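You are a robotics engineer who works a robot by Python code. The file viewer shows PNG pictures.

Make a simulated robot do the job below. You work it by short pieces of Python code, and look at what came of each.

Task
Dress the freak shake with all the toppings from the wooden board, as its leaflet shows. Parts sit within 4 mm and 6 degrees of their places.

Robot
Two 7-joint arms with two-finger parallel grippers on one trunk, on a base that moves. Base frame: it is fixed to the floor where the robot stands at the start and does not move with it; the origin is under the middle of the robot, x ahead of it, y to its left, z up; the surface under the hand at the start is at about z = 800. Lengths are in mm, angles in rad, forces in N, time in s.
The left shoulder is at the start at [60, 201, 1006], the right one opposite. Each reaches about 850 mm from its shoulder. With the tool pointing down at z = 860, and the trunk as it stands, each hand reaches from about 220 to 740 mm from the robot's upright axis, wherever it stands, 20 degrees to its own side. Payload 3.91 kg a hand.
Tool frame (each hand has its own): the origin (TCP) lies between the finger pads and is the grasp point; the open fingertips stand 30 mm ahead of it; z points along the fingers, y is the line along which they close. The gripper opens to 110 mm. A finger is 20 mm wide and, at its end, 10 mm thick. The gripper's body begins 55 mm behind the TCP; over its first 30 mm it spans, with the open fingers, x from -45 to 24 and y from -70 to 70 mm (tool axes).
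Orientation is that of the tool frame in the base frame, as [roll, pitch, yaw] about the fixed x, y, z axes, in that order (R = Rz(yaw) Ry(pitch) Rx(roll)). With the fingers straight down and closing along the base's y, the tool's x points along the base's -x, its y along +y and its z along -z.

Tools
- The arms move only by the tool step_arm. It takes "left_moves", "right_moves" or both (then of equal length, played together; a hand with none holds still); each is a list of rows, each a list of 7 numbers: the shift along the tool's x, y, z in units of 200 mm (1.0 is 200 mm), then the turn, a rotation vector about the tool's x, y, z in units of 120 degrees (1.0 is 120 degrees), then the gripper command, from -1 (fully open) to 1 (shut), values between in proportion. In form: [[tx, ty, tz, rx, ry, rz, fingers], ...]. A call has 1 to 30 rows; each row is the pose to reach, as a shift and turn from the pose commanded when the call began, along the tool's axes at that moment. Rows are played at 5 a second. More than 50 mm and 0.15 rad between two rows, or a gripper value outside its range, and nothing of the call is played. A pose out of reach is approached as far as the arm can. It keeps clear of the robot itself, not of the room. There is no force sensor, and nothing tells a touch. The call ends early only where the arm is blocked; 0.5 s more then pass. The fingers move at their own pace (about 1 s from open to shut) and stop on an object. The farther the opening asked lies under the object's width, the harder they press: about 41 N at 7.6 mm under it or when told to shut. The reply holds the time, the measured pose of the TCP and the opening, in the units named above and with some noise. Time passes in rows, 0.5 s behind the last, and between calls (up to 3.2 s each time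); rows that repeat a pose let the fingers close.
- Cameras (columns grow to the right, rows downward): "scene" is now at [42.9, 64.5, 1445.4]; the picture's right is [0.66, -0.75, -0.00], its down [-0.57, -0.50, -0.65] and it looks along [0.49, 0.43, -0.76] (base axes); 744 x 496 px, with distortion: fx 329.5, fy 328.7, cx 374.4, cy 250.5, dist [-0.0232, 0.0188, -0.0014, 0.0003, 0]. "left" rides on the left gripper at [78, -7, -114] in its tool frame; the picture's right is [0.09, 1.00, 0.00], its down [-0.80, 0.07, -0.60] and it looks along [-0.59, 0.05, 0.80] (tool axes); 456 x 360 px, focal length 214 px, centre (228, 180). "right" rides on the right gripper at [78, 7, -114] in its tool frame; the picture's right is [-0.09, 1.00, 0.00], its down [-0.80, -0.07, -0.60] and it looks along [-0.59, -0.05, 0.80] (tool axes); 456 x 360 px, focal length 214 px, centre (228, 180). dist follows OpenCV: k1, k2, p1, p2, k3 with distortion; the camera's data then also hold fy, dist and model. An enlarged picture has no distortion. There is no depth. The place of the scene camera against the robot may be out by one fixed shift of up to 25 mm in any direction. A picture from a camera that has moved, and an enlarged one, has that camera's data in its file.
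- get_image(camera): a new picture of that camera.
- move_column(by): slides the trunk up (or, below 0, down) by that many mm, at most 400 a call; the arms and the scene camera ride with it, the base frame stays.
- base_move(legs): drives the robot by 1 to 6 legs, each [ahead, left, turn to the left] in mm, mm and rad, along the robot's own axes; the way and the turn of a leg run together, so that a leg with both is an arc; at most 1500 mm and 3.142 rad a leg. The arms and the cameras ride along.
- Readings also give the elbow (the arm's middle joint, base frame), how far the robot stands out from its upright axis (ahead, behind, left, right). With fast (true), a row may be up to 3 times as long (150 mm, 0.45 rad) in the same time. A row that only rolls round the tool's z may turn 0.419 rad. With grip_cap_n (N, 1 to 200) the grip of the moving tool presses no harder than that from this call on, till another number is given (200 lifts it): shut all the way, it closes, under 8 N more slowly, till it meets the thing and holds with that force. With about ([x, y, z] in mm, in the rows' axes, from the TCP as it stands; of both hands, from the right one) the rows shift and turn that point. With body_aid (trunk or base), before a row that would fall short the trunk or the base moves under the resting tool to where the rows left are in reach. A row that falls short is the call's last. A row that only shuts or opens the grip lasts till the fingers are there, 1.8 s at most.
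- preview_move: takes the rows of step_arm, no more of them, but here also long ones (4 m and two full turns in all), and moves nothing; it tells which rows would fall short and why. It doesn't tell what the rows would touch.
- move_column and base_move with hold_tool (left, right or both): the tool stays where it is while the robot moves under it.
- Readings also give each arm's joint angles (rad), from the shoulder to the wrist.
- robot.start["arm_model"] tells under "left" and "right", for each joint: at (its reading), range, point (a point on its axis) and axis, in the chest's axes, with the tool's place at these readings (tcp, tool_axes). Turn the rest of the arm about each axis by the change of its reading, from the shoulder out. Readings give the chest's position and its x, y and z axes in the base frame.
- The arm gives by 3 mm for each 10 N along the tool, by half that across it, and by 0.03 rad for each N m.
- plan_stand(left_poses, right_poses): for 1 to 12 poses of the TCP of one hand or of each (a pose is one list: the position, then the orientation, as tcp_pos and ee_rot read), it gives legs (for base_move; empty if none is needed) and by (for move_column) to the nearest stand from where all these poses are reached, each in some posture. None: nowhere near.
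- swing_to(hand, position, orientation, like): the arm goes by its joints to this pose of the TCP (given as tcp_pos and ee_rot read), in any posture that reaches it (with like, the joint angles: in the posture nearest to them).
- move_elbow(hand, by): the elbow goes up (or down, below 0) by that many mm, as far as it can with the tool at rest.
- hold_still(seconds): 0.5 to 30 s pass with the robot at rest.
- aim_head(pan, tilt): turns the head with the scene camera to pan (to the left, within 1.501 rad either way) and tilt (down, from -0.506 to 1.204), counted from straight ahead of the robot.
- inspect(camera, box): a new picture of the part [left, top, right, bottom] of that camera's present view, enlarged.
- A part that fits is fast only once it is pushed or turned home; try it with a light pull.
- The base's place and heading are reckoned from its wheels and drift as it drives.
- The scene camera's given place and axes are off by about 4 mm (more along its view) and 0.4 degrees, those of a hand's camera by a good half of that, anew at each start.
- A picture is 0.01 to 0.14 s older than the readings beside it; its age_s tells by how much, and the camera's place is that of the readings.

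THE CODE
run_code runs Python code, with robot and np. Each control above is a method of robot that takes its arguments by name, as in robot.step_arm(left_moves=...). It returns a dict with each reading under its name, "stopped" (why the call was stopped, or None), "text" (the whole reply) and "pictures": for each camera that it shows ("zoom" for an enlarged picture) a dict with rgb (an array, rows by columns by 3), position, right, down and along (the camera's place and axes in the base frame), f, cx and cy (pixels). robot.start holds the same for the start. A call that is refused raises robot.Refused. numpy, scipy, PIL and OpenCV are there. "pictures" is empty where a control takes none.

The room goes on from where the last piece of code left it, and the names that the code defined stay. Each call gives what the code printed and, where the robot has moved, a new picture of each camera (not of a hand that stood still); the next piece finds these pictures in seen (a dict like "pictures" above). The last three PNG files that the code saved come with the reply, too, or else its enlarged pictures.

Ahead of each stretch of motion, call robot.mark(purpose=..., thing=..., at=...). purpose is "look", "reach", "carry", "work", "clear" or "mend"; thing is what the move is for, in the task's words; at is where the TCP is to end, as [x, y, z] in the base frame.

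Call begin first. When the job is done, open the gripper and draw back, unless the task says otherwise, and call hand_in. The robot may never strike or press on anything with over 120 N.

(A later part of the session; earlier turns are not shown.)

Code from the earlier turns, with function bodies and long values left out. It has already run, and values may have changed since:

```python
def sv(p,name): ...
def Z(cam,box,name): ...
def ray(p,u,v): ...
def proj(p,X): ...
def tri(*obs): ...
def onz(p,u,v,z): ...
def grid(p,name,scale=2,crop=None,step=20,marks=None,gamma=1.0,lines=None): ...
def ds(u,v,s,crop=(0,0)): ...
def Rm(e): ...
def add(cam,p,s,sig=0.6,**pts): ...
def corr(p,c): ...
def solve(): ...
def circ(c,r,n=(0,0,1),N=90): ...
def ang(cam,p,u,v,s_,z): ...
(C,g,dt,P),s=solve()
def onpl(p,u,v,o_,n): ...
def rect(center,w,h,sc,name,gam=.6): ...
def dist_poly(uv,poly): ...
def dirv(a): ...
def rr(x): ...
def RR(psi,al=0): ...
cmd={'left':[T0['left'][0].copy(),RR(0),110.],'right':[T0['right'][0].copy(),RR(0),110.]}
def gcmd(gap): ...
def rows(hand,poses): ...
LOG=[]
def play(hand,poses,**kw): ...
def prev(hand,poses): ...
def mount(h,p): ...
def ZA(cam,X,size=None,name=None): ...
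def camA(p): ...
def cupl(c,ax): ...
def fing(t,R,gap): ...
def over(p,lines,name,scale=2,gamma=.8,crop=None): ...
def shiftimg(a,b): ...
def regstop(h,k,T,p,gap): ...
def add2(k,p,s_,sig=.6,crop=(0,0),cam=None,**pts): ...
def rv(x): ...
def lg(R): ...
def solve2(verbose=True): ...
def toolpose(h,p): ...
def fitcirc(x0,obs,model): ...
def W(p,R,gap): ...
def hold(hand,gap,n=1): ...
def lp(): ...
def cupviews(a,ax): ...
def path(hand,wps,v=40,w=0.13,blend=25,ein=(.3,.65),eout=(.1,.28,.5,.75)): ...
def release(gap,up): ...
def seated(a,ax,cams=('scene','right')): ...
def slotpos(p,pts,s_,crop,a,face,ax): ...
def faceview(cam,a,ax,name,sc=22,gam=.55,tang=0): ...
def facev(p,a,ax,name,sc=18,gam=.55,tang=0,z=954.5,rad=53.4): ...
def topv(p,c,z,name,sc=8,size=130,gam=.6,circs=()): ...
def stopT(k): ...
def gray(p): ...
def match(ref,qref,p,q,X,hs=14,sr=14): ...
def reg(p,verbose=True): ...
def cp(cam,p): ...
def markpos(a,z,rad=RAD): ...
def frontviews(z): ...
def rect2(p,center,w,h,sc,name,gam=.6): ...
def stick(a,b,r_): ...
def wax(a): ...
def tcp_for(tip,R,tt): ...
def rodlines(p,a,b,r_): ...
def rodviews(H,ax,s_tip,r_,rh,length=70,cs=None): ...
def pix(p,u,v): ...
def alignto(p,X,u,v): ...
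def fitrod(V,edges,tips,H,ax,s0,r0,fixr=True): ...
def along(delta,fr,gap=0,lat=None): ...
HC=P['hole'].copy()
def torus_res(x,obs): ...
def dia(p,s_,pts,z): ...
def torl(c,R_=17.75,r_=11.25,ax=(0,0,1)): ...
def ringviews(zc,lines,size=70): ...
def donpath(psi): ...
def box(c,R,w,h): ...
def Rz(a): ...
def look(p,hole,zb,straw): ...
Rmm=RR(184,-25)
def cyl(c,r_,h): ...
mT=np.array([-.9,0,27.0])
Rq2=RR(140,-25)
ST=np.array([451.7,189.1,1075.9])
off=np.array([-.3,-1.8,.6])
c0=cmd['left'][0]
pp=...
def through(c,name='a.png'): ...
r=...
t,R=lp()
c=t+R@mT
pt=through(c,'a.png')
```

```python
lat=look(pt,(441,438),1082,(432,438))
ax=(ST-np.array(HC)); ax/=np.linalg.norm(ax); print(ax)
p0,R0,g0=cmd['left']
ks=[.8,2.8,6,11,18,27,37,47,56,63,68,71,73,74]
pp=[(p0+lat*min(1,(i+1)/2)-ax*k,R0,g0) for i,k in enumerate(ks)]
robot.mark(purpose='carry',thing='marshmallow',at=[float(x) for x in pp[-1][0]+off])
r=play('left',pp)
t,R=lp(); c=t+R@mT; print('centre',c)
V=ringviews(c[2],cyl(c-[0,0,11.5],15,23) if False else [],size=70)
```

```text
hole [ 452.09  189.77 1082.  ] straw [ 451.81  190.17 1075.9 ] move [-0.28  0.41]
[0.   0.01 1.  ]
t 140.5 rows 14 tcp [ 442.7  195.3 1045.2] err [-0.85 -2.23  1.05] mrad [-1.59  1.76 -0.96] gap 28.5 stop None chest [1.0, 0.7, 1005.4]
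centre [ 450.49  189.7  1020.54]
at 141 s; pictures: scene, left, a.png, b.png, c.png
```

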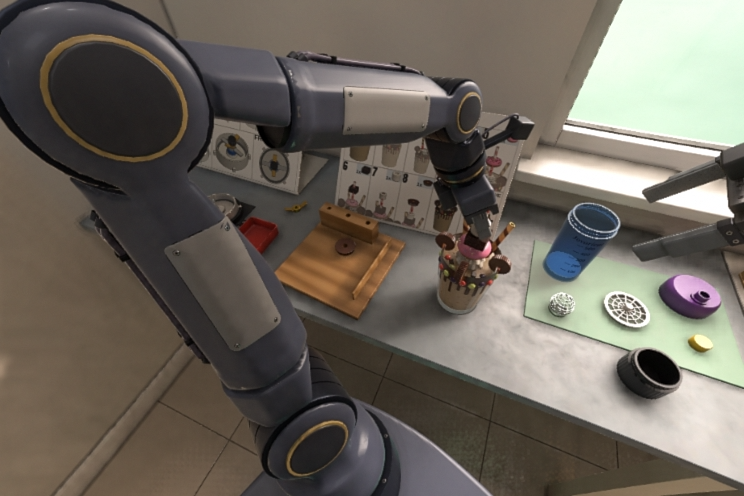

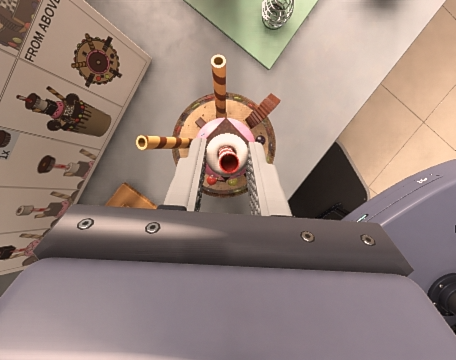

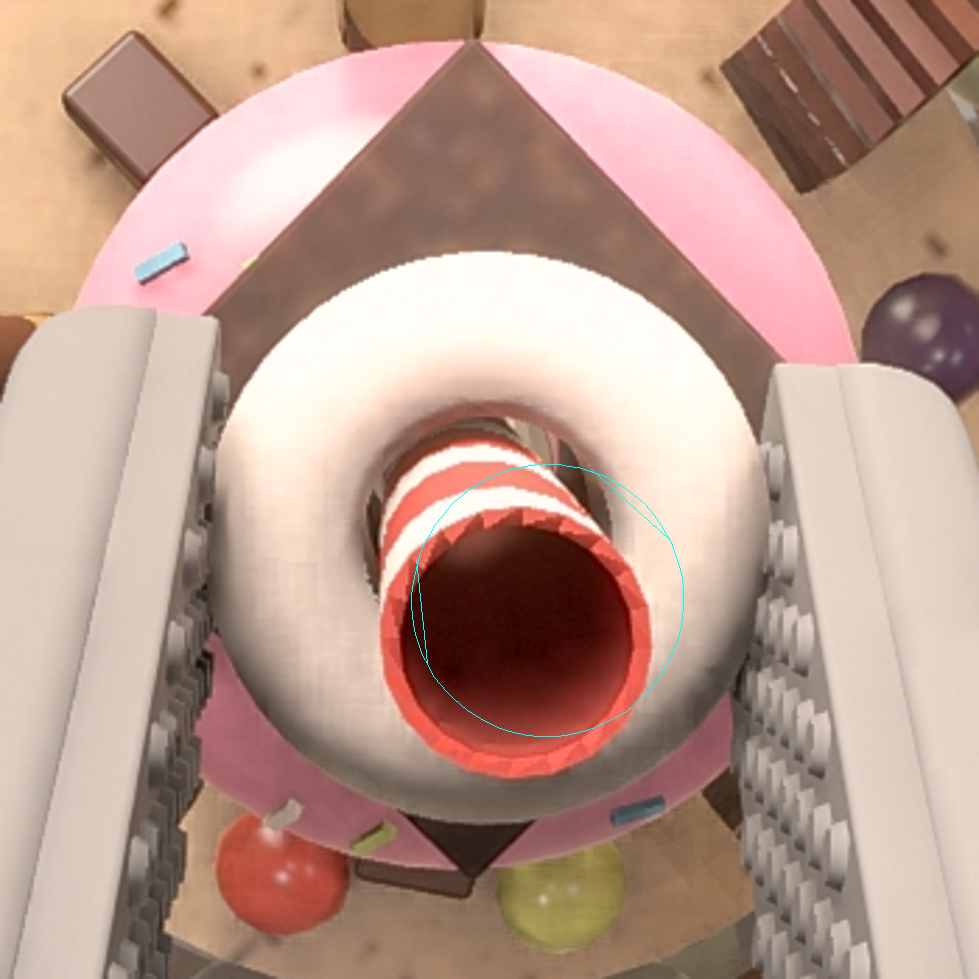

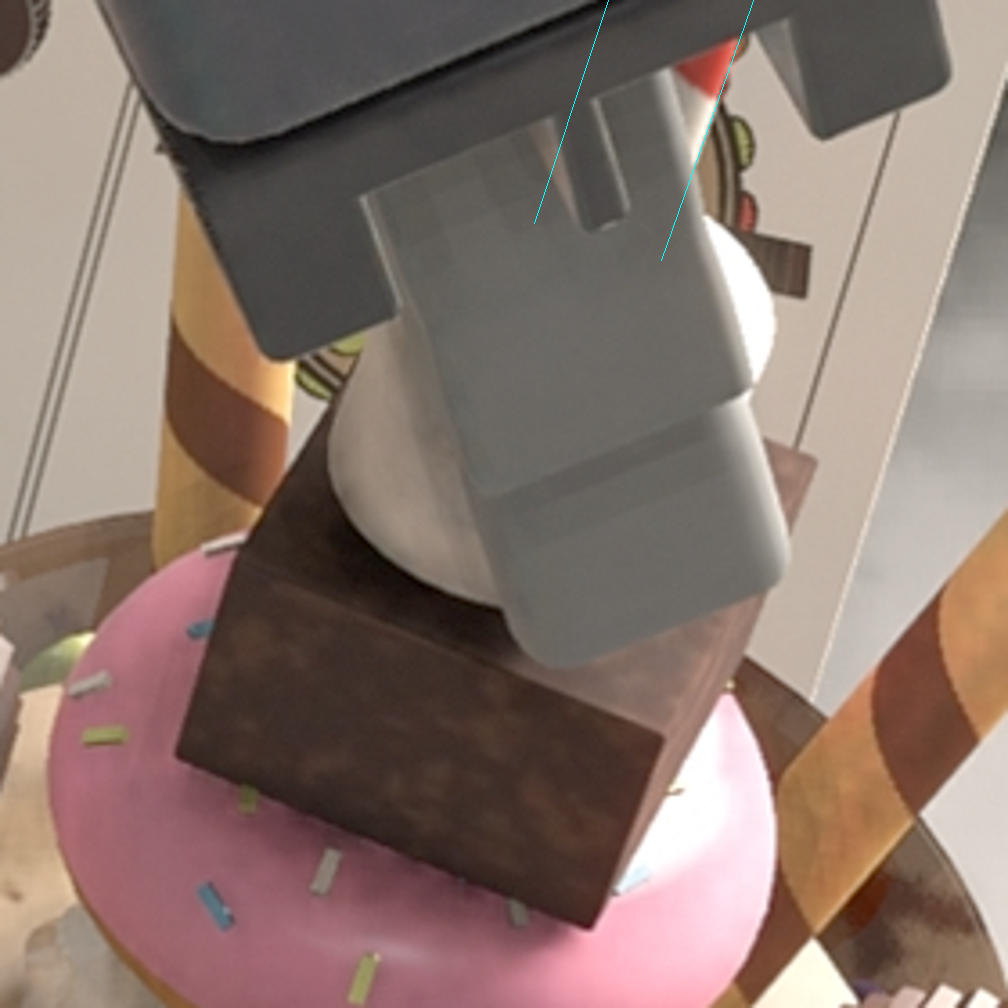

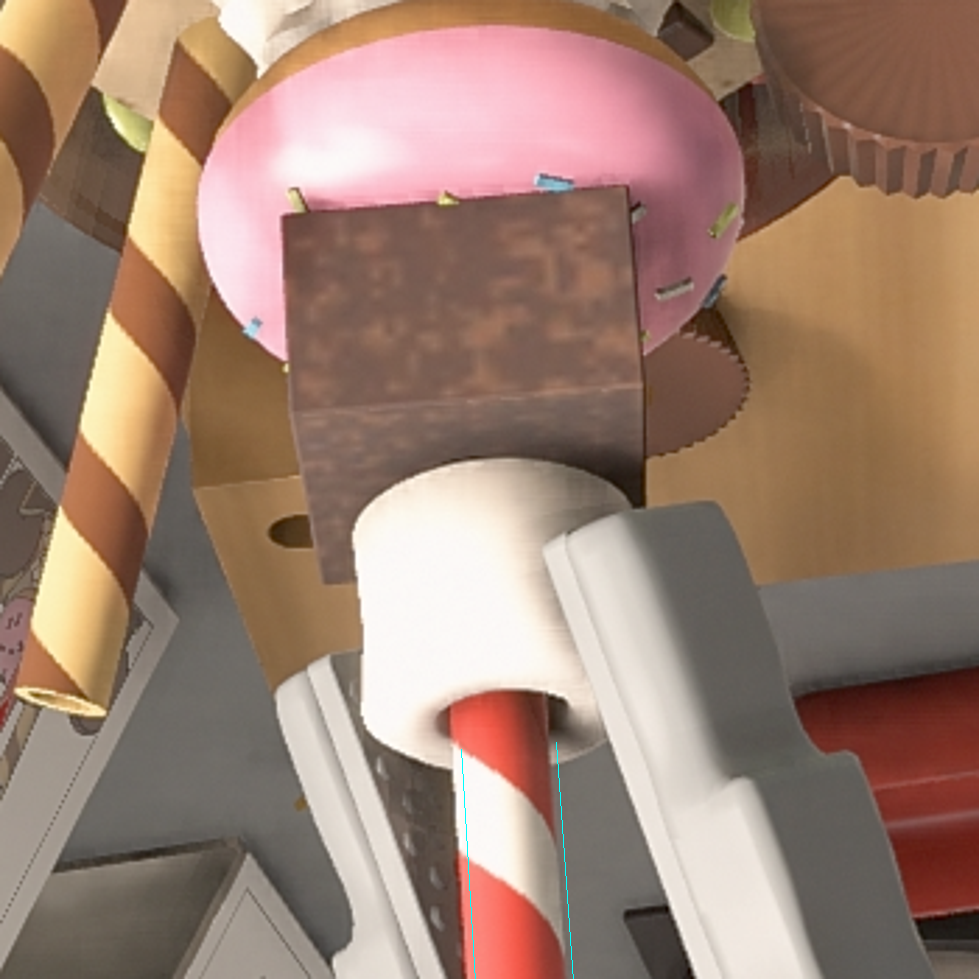

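```python
p0,R0,g0=cmd['left']
pp=[(p0+np.array([.3,-.2,0])*min(1,k/2)-ax*k,R0,g0) for k in [1.2,2.3,3]]
r=play('left',pp)
t,R=lp(); c=t+R@mT; print('centre',c)
for cam,n in [('scene','b.png'),('right','c.png')]:
    cc=c-[0,0,10]; p=ZA(cam,cc,size=60); uv=proj(cp(cam,p),cc); h=140 if cam=='scene' else 175
    cr=(int(max(0,uv[0]-h)),int(max(0,uv[1]-h)),int(uv[0]+h),int(uv[1]+h))
    over(p,[],n,3.0,crop=cr,gamma=.7)
print(P['cuph'])
p=reg(ZA('scene',P['cuph'],size=110)); pcs=p
over(p,[circ(P['cuph'],25)],'a.png',1.6,gamma=.7)
```

```text
t 141.3 rows 3 tcp [ 442.7  196.1 1043.9] err [-1.15 -1.21  2.75] mrad [-6.78 -3.01 -4.4 ] gap 28.5 stop None chest [2.5, -0.2, 1005.8]
centre [ 450.97  189.86 1018.94]
[381.95 461.97 825.9 ]
scene reg [0. 0.] 0
at 141 s; pictures: scene, b.png, c.png, a.png
```

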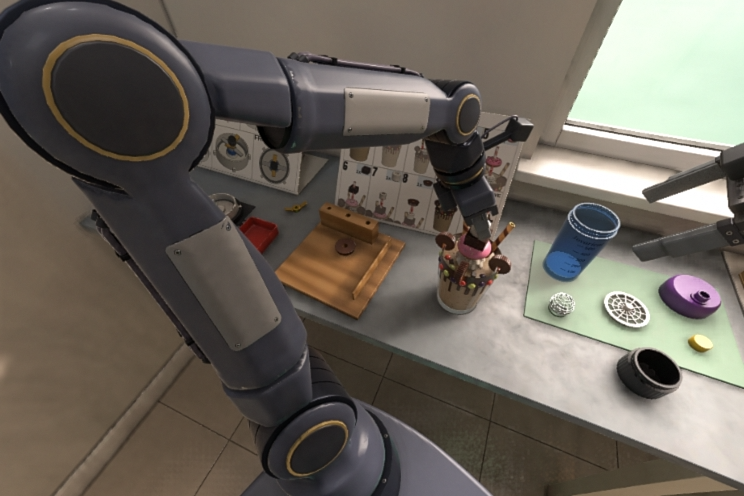

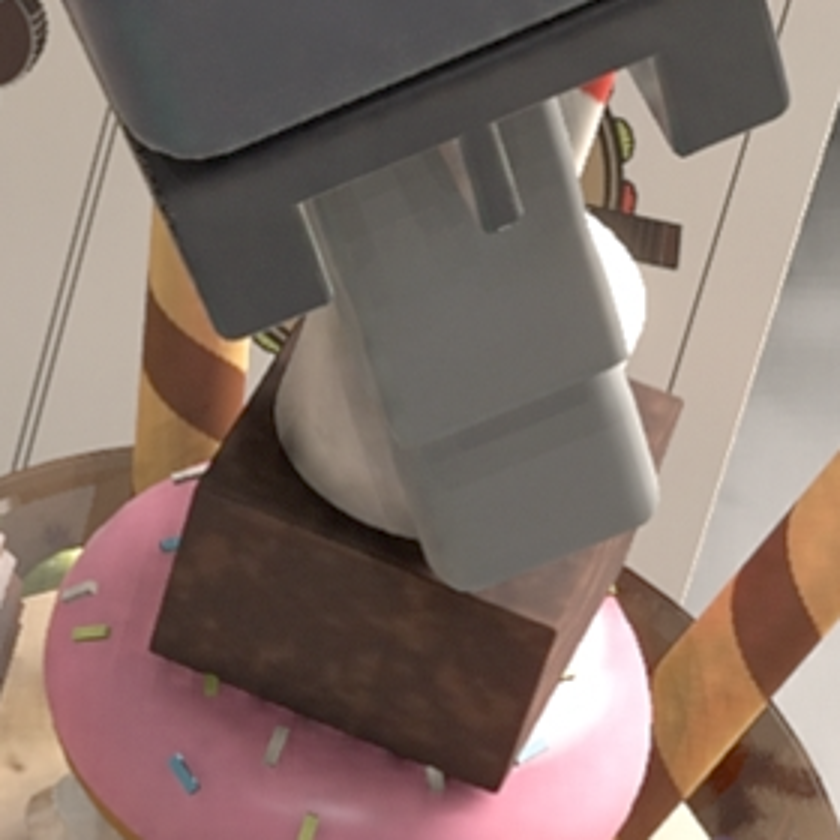

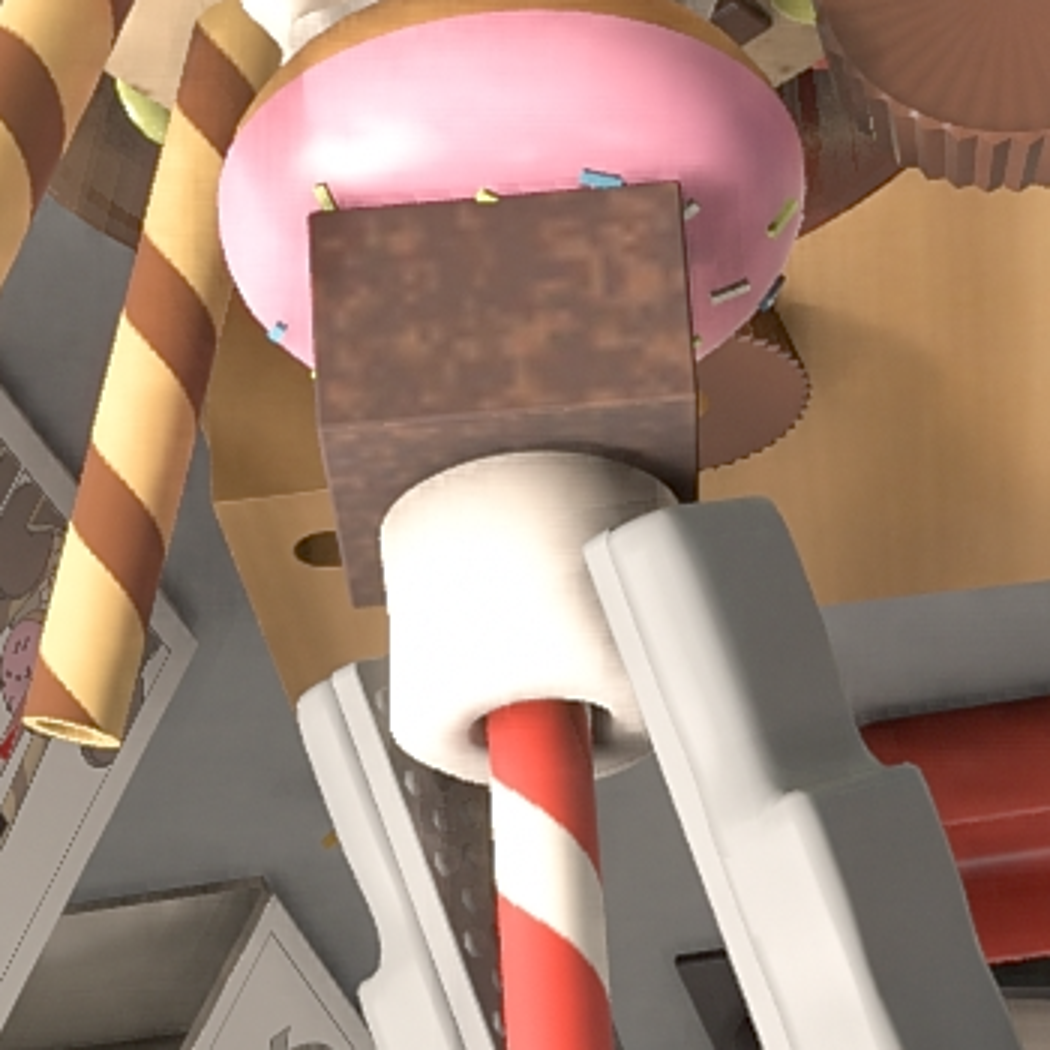

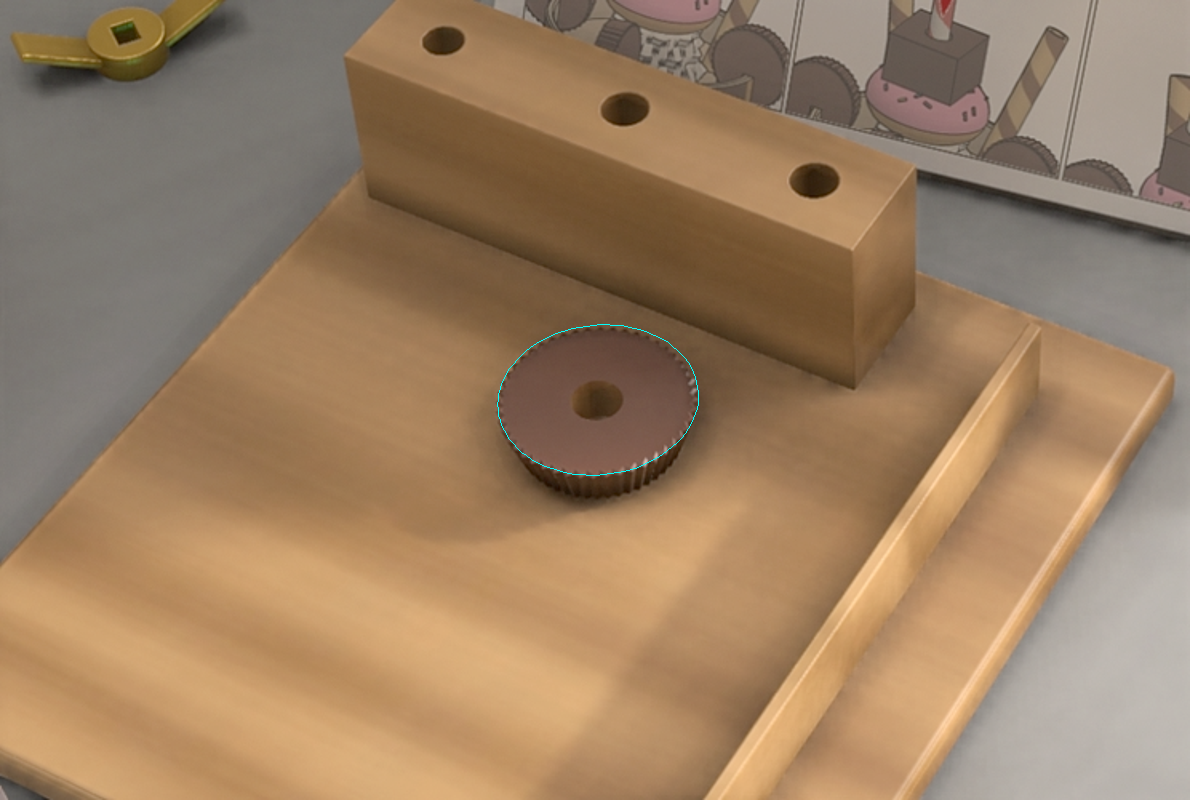

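```python
for h,c_,r_ in LOG[-16:]:
    z=c_[1][:,2]; y=c_[1][:,1]
    print(h,r_['time'],c_[0],'psi',round(np.degrees(np.arctan2(-y[0],y[1]))%360),'z',z,'gap',round(c_[2],1),r_[h+'_finger_gap'],'err',np.array(r_[h+'_tcp_pos'])-c_[0],'elbow',r_.get(h+'_elbow'))
print({k:np.round(v,1) for k,v in P.items()})
print(LOG[-1][2]['text'])
```

```text
left 104.7 [ 450.24  199.86 1116.64] psi 99 z [ 0.07 -0.42 -0.91] gap 0.0 56.5 err [-0.24 -1.36  1.56] elbow [121.9, 298.4, 1323.1]
left 107.8 [ 450.39  198.76 1003.7 ] psi 99 z [ 0.07 -0.42 -0.91] gap 0 56.5 err [-0.29 -1.36  1.2 ] elbow [144.8, 298.3, 1316.1]
left 108.4 [ 450.39  198.76 1003.7 ] psi 99 z [ 0.07 -0.42 -0.91] gap 64 63.6 err [-0.69 -1.06  1.3 ] elbow [144.8, 298.3, 1316.1]
left 112.3 [293.37 519.92 848.59] psi 97 z [ 0.05 -0.42 -0.91] gap 56.0 56.8 err [-1.67 -1.52  1.31] elbow [194.8, 392.6, 1251.0]
left 114.4 [287.21 432.24 848.09] psi 84 z [-0.04 -0.42 -0.91] gap 56.0 56.8 err [-0.71 -1.04  1.01] elbow [175.5, 360.1, 1277.3]
left 116.4 [287.21 432.24 848.09] psi 84 z [-0.04 -0.42 -0.91] gap 0 35.7 err [ 0.69 -1.34  0.81] elbow [178.0, 359.9, 1279.2]
left 120.1 [ 449.93  200.56 1117.51] psi 99 z [ 0.07 -0.42 -0.91] gap 0.0 35.7 err [ 0.47 -3.86  0.89] elbow [123.4, 300.6, 1320.6]
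left 121.3 [ 451.04  201.09 1114.31] psi 99 z [ 0.07 -0.42 -0.91] gap 0 35.7 err [-0.64 -1.89  0.09] elbow [123.4, 302.6, 1322.6]
left 122.0 [ 451.12  199.93 1113.71] psi 99 z [ 0.07 -0.42 -0.91] gap 0 35.7 err [-0.52 -1.23  0.39] elbow [123.4, 302.6, 1322.6]
left 125.1 [ 450.82  198.98 1018.41] psi 99 z [ 0.07 -0.42 -0.91] gap 0 35.7 err [ 0.18 -3.18  1.29] elbow [143.4, 303.2, 1317.4]
left 125.9 [ 450.82  198.98 1018.41] psi 99 z [ 0.07 -0.42 -0.91] gap 50 49.6 err [ 0.48 -2.58  0.69] elbow [146.1, 300.8, 1315.7]
left 130.6 [377.7  546.08 848.88] psi 184 z [ 0.42  0.03 -0.91] gap 48.0 49.7 err [ 0.9  -1.68 -0.18] elbow [172.6, 378.1, 1274.1]
left 133.4 [377.7  546.08 848.88] psi 184 z [ 0.42  0.03 -0.91] gap 0 28.5 err [ 1.   -1.68 -0.68] elbow [172.6, 378.1, 1274.1]
left 137.5 [ 443.88  197.71 1118.15] psi 140 z [ 0.32 -0.27 -0.91] gap 0.0 28.5 err [-0.78 -2.41  0.45] elbow [70.0, 313.8, 1327.9]
left 140.5 [ 443.55  197.53 1044.15] psi 140 z [ 0.32 -0.27 -0.91] gap 0.0 28.5 err [-0.85 -2.23  1.05] elbow [83.6, 313.4, 1327.3]
left 141.3 [ 443.85  197.31 1041.15] psi 140 z [ 0.32 -0.27 -0.91] gap 0.0 28.5 err [-1.15 -1.21  2.75] elbow [83.6, 313.4, 1327.3]
{'blk1': array([435.9, 424.1, 863.6]), 'blk1b': array([435.2, 424. , 813.4]), 'blk2': array([468.5, 431.3, 862.4]), 'blk3': array([401.3, 569.1, 862.1]), 'br1': array([278.6, 487.7, 833.9]), 'br2': array([274.3, 523.5, 835.5]), 'br3': array([309.7, 528.6, 834.5]), 'br4': array([313.6, 492.4, 833.8]), 'brh': array([294.1, 508.2, 835.8]), 'c1': array([434.7, 240.9, 923.9]), 'c10': array([451.7, 132.6, 927.2]), 'c2': array([418.9, 233.2, 927.2]), 'c3': array([406.7, 221. , 924.4]), 'c4': array([399. , 205.4, 927.2]), 'c5': array([395.8, 188.4, 924. ]), 'c6': array([398.5, 171.3, 927. ]), 'c7': array([406.5, 155.4, 924.4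]), 'c8': array([419.1, 143.3, 927.3]), 'c9': array([434.7, 135.6, 924.1]), 'cuph': array([382. , 462. , 825.9]), 'db1': array([311.9, 434.4, 835.5]), 'dy1': array([278.5, 410.6, 833.4]), 'dy2': array([306.8, 429.9, 834.8]), 'g1': array([560.7, 533.3, 924.1]), 'g2': array([589.8, 458.2, 925.6]), 'g3': array([621. , 384.5, 924.9]), 'g4': array([651.4, 310.1, 924.7]), 'gb3': array([560.6, 359. , 812.2]), 'gb4': array([590.7, 285.4, 812.1]), 'gc': array([575.4, 409.2, 868.4]), 'gc2': array([609.7, 395.8, 914.9]), 'gs': array([ 682.4,  366.1, 1006.8]), 'hA': array([481.4, 170.1, 932.3]), 'hole': array([451.6, 188.2, 960.1]), 'mat1': array([501.1,  56.9, 808.1]), 'mat2': array([717.3, 130.8, 808.8]), 'mh': array([387.3, 545.3, 836.9]), 'rail0': array([291.9, 347. , 836.3]), 'straw': array([ 422. ,  553.8, 1071.9]), 'tg': array([412.8, 203.4, 933. ]), 'tp': array([433. , 150.5, 932.7]), 'tr': array([428.3, 222.5, 933.4]), 'w1': array([447.2, 447.1, 932.5]), 'w1h': array([447.1, 446.7, 864.3]), 'w2': array([434.4, 500.1, 932.5]), 'w2h': array([434.1, 500.2, 864. ]), 'db2': array([301.2, 406.9, 833. ]), 'dy3': array([295. , 410.9, 835.4]), 'dy4': array([311.9, 412.5, 833. ]), 'dy5': array([275. , 426.5, 835.6]), 'hB': array([474.5, 214.3, 931.7])}
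time: 141.3
left_tcp_pos: [442.7, 196.1, 1043.9]
left_ee_rot: [3.138, -0.443, -0.701]
left_finger_gap: 28.5
left_joint angles: [-0.218, 0.072, -0.134, 1.861, -0.089, 0.885, 2.515]
left_elbow: [83.6, 313.4, 1327.3]
right_tcp_pos: [488.6, -11.9, 1148.0]
right_ee_rot: [-3.138, 0.611, -1.409]
right_finger_gap: 110.1
right_joint angles: [-0.075, 0.562, 0.525, 1.138, -0.005, 1.454, -1.192]
right_elbow: [235.8, -289.3, 1278.3]
left joints allow a turn about the tool's z of: [5.585, -0.524]
trunk travel left (down, up): [-450.0, 140.0]
robot x, y, heading: [-0.2, -0.6, -0.003]
stands out: [566.0, 287.0, 378.0, 368.0]
chest position: [2.5, -0.2, 1005.8]
chest axes: [[1.0, 0.0, -0.0014], [0.0, 1.0, -0.0001], [0.0014, 0.0001, 1.0]]
head pan, tilt: [0.728, 0.86]
at 141 s; pictures: none, as the robot has not moved
```

```python
R0=cmd['left'][1]
p_rel=cmd['left'][0]+[0,0,1.5]
robot.mark(purpose='clear',thing='marshmallow',at=[float(x) for x in p_rel+[0,0,22]-65*R0[:,2]])
release(46,[0,0,1.5])
off=np.array([.3,-1.5,.3])
Rc=RR(178,-25); cT=np.array([-1.2,0,23.])
cupc=np.array([382,462.3,826.]); Gc=cupc-Rc@cT
p0=cmd['left'][0]
a1=p0+[0,0,22]; a2=a1-65*R0[:,2]
wps=[(a1,R0,46),(a2,R0,46),W([405,300,1112],RR(150,-25),56),W(Gc-110*Rc[:,2]+[10,-15,20],Rc,68),W(Gc-45*Rc[:,2]+[8,0,0],Rc,68),W(Gc,Rc,68)]
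pp=path('left',wps,v=42,w=.14,blend=20,ein=(.2,.45,.75),eout=(.06,.16,.32,.55,.8))
print(len(pp)); 
for q in pp: print(q[0],round(q[2],1))
print('lowest corner',min((Gc+Rc@[a,0,30])[2] for a in (-10,10)))
r=prev('left',pp)
```

```text
t 142.1 rows 2 tcp [ 443.7  195.3 1043.2] err [-0.15 -2.01  0.55] mrad [ 1.62  5.6  -0.96] gap 45.6 stop None chest [2.8, 0.0, 1005.6]
17
[ 443.85  197.31 1050.97] 46.0
[ 441.22  199.51 1069.28] 46.0
[ 431.94  207.3  1097.98] 46.0
[ 418.91  233.61 1120.99] 48.2
[ 410.46  273.95 1115.48] 52.8
[ 400.17  311.2  1101.93] 56.8
[ 387.26  339.72 1074.57] 59.1
[ 374.33  368.07 1047.03] 61.4
[ 361.39  396.42 1019.49] 63.6
[348.45 424.77 991.96] 65.9
[339.91 450.17 961.04] 67.8
[351.03 458.68 922.06] 68.0
[360.96 463.58 890.7 ] 68.0
[367.22 464.45 868.73] 68.0
[370.69 464.25 855.88] 68.0
[372.42 464.14 849.46] 68.0
[373.07 464.1  847.05] 68.0
lowest corner 815.9368047874253
every row is in reach
at 142 s; pictures: scene, left
```

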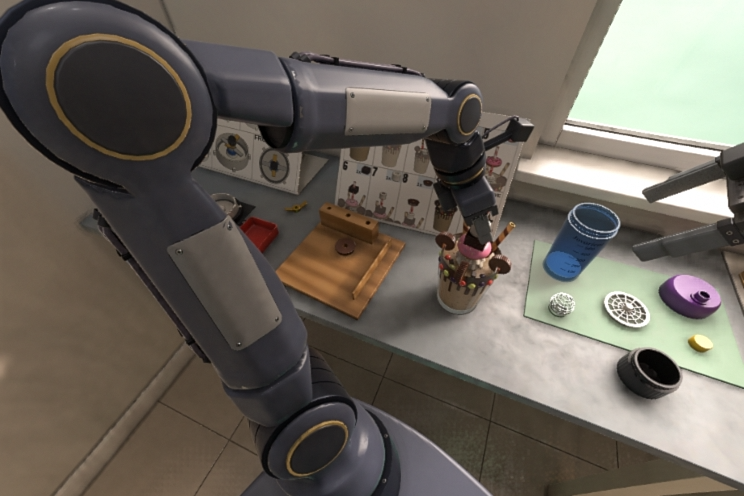

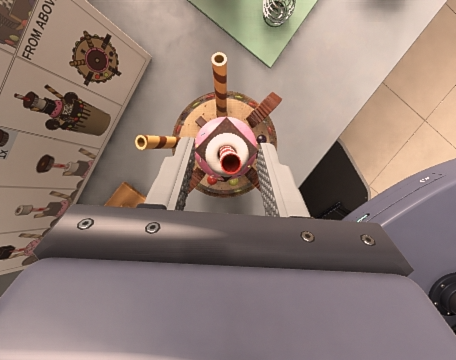

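```python
robot.mark(purpose='reach',thing='big peanut butter cup',at=[float(x) for x in Gc])
r=play('left',pp)
t,R=lp(); print('tcp',t,'cup in tool',R.T@(cupc-t))
p=ZA('left',cupc,size=90); pl=p
over(p,[circ(cupc,25),circ(cupc,6.5)]+fing(t,R,68),'a.png',2.0,gamma=.7)
p=reg(ZA('scene',cupc,size=80)); over(p,[circ(cupc,25)]+fing(t,R,68),'b.png',1.6,gamma=.7)
p=reg(ZA('scene',np.r_[ST[:2],1000],size=150)); over(p,[],'c.png',1.6,gamma=.8)
```

```text
t 145.8 rows 17 tcp [374.2 462.8 846.1] err [ 1.13 -1.3  -0.95] mrad [-1.5  -1.62  3.23] gap 67.6 stop None chest [2.4, -0.8, 1005.9]
tcp [373.17 463.36 846.69] cup in tool [-0.73  0.69 22.5 ]
scene reg [0. 0.] 0 
scene reg [-0.05 -0.77] 3 [0.04 0.05]
at 146 s; pictures: scene, left, a.png, b.png, c.png
```

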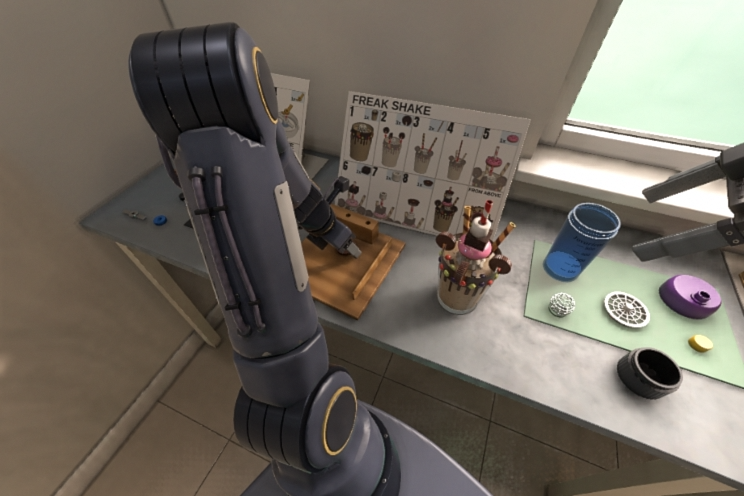

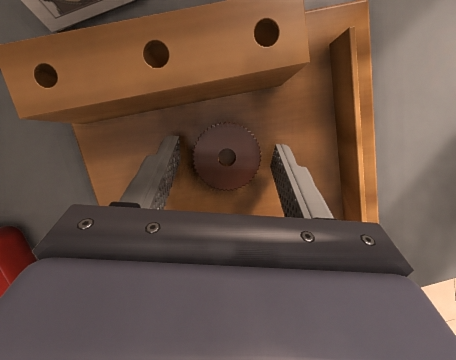

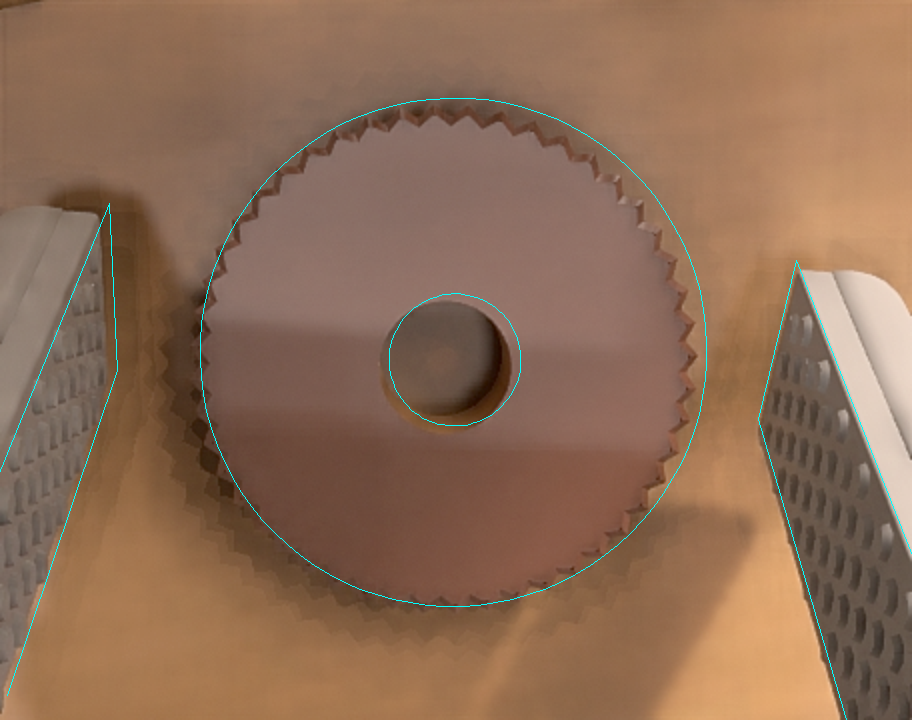

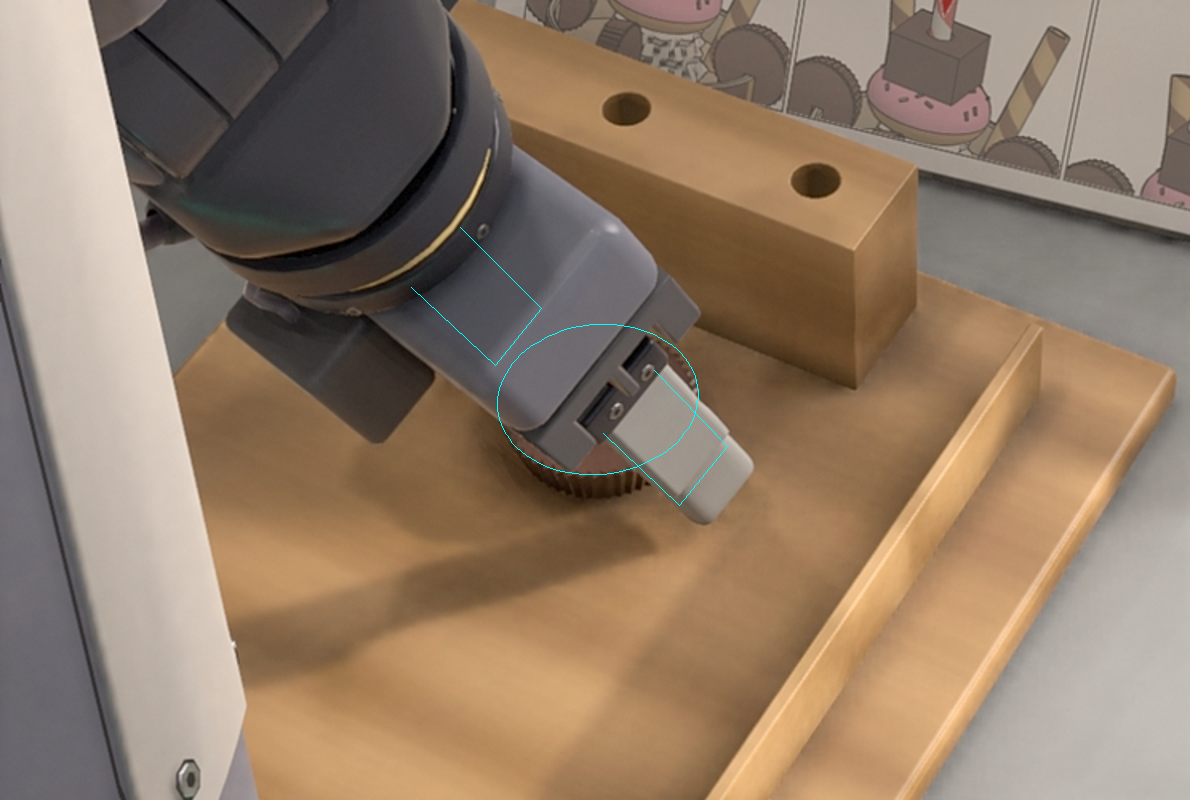

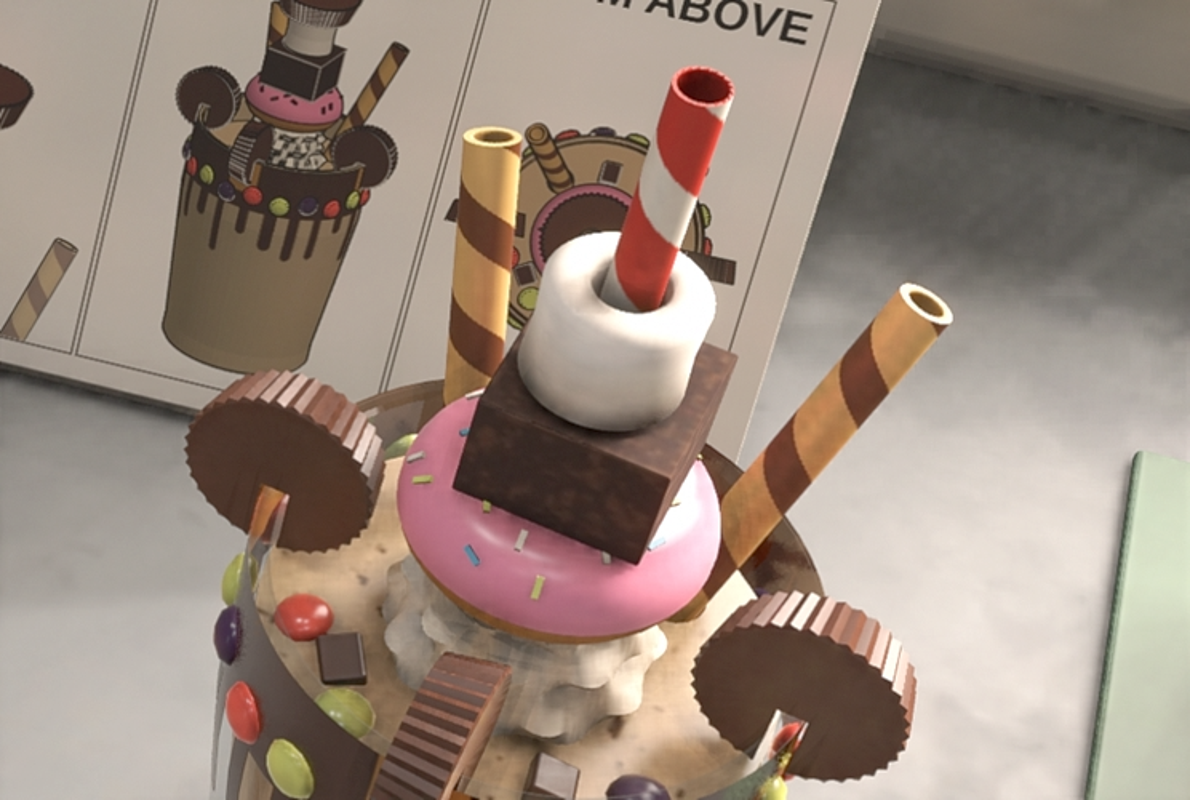

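```python
r=play('left',hold('left',0),grip_cap_n=10)
t,R=lp(); print('tcp',t,'cup in tool',R.T@(cupc-t))
p=ZA('left',cupc,size=90); pl=p
over(p,[circ(cupc,25),circ(cupc,6.5)]+fing(t,R,r['left_finger_gap']),'a.png',2.0,gamma=.7)
p=reg(ZA('scene',cupc,size=50)); over(p,[circ(cupc,25)],'b.png',1.6,gamma=.7)
```

```text
t 147.9 rows 1 tcp [373.6 464.4 847.3] err [0.53 0.3  0.25] mrad [-3.21  1.44  0.39] gap 47.5 stop None chest [2.5, -0.8, 1005.9]
tcp [373.36 464.47 847.01] cup in tool [-0.95  1.85 22.73]
scene reg [0. 0.] 0
at 148 s; pictures: scene, left, a.png, b.png
```

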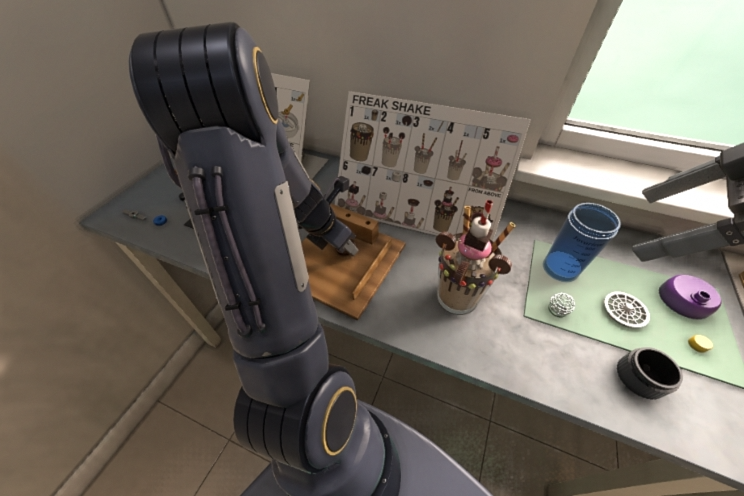

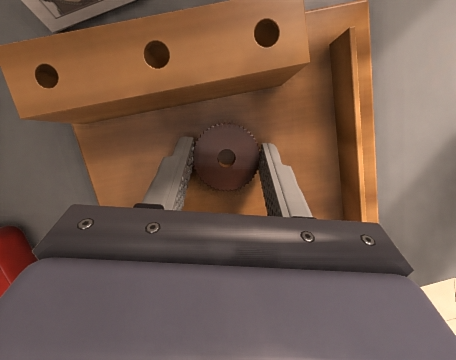

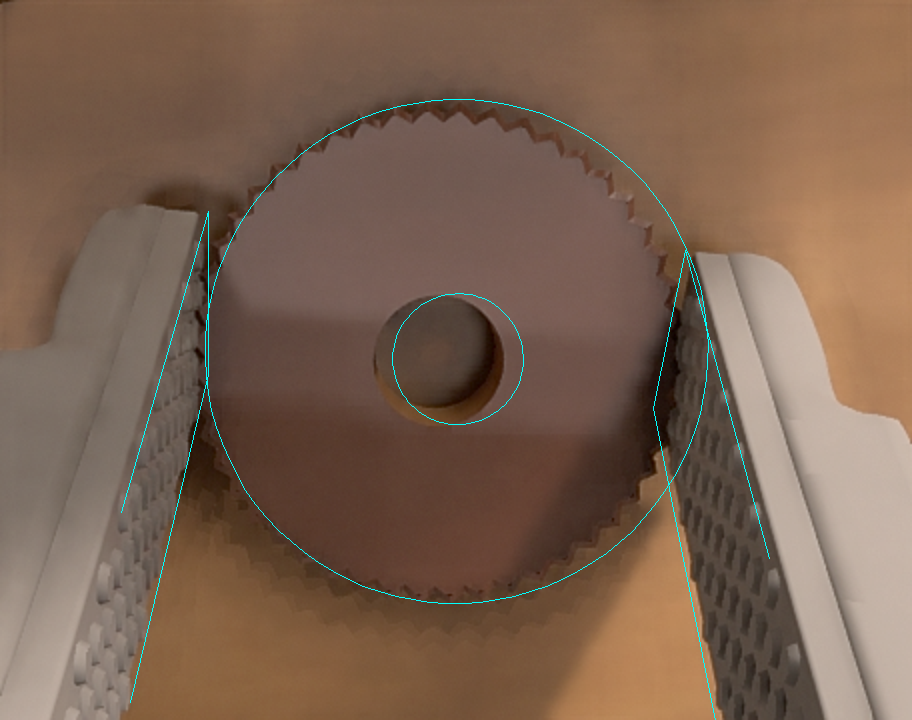

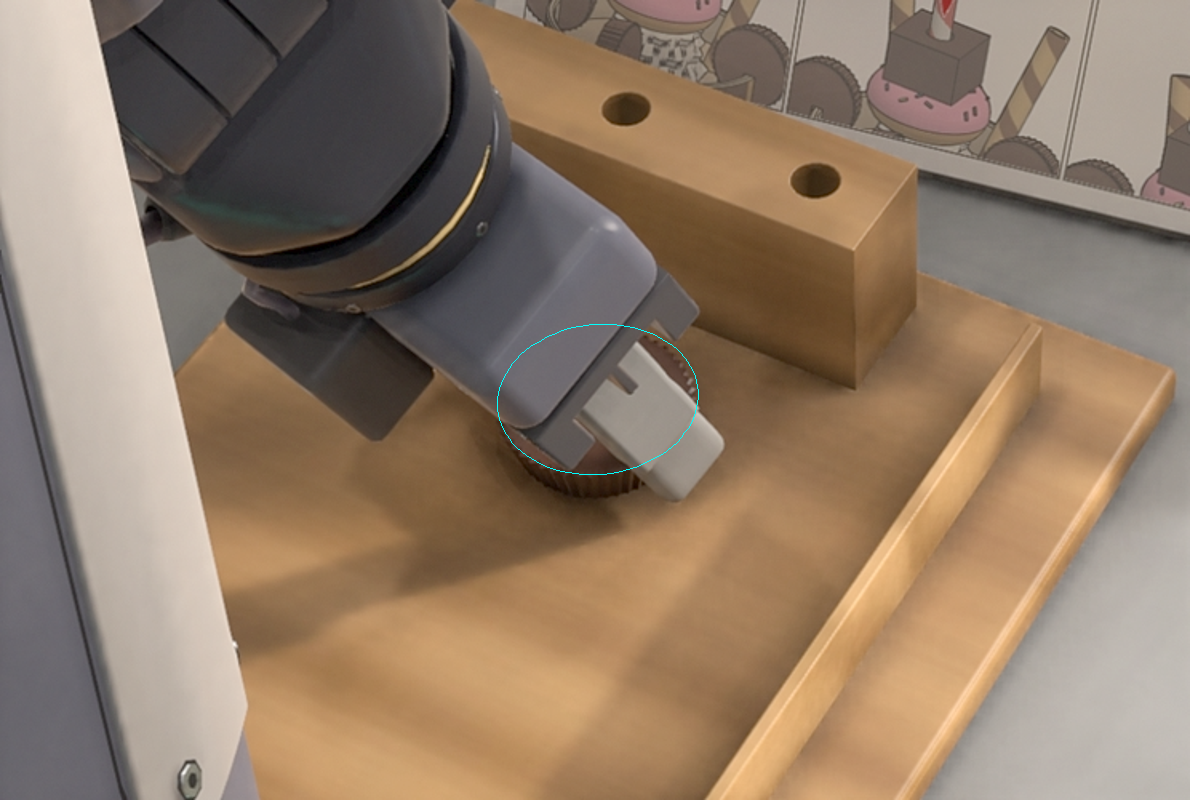

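```python
cT=np.array([-1.0,0,22.8])
p0,R0,g0=cmd['left']
off=np.array([-.6,-2.0,.5])
Rq3=RR(140,-25)
top=np.r_[ST[:2]+[-.2,.4],ST[2]+20.5]
Gh=top-Rq3@cT
wps=[(p0+[-3,0,40],R0,0),(p0+[-3,-12,95],R0,0),W([425,290,1128],RR(146,-25),0),W(Gh+[0,0,28],Rq3,0),W(Gh,Rq3,0)]
pp=path('left',wps,v=40,w=.13,blend=20,ein=(.08,.25,.5,.8),eout=(.05,.14,.3,.5,.75))
for q in pp: print(q[0]+off+q[1]@cT)
r=prev('left',pp); assert 'every row' in r['text']
robot.mark(purpose='carry',thing='big peanut butter cup',at=[float(x) for x in Gh-[0,0,52]])
r=play('left',pp)
t,R=lp(); c=t+R@cT; print('top centre',c)
pt=through(c,'a.png')
for cam,n in [('scene','b.png'),('right','c.png')]:
    cc=c-[0,0,14]; p=ZA(cam,cc,size=70); uv=proj(cp(cam,p),cc); h=170 if cam=='scene' else 175
    cr=(int(max(0,uv[0]-h)),int(max(0,uv[1]-h)),int(uv[0]+h),int(uv[1]+h))
    over(p,rodlines(p,ST,ST-[0,0,40],4.9)+[circ(c,24.5),circ(c-[0,0,13.5],21)],n,3.0,crop=cr,gamma=.7)
```

```text
[380.97 461.8  829.45]
[380.27 461.8  838.77]
[378.99 461.46 857.42]
[378.2  457.32 887.  ]
[379.63 446.33 922.55]
[387.08 423.21 951.36]
[395.23 398.66 978.96]
[ 403.32  374.13 1006.57]
[ 411.34  349.61 1034.17]
[ 419.32  325.11 1061.78]
[ 427.23  300.64 1089.38]
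[ 435.18  270.41 1109.39]
[ 442.51  234.15 1116.23]
[ 448.    206.92 1121.14]
[ 451.15  191.25 1114.17]
[ 451.5  189.5 1103.5]
[ 451.5   189.5  1098.27]
[ 451.5  189.5 1096.4]
every row is in reach
t 152.0 rows 18 tcp [ 445.1  196.2 1117. ] err [-0.31 -0.91  0.01] mrad [-4.27  1.38  7.19] gap 47.5 stop None chest [2.4, -1.2, 1006.0]
top centre [ 451.74  191.38 1095.77]
at 152 s; pictures: scene, left, a.png, b.png, c.png
```

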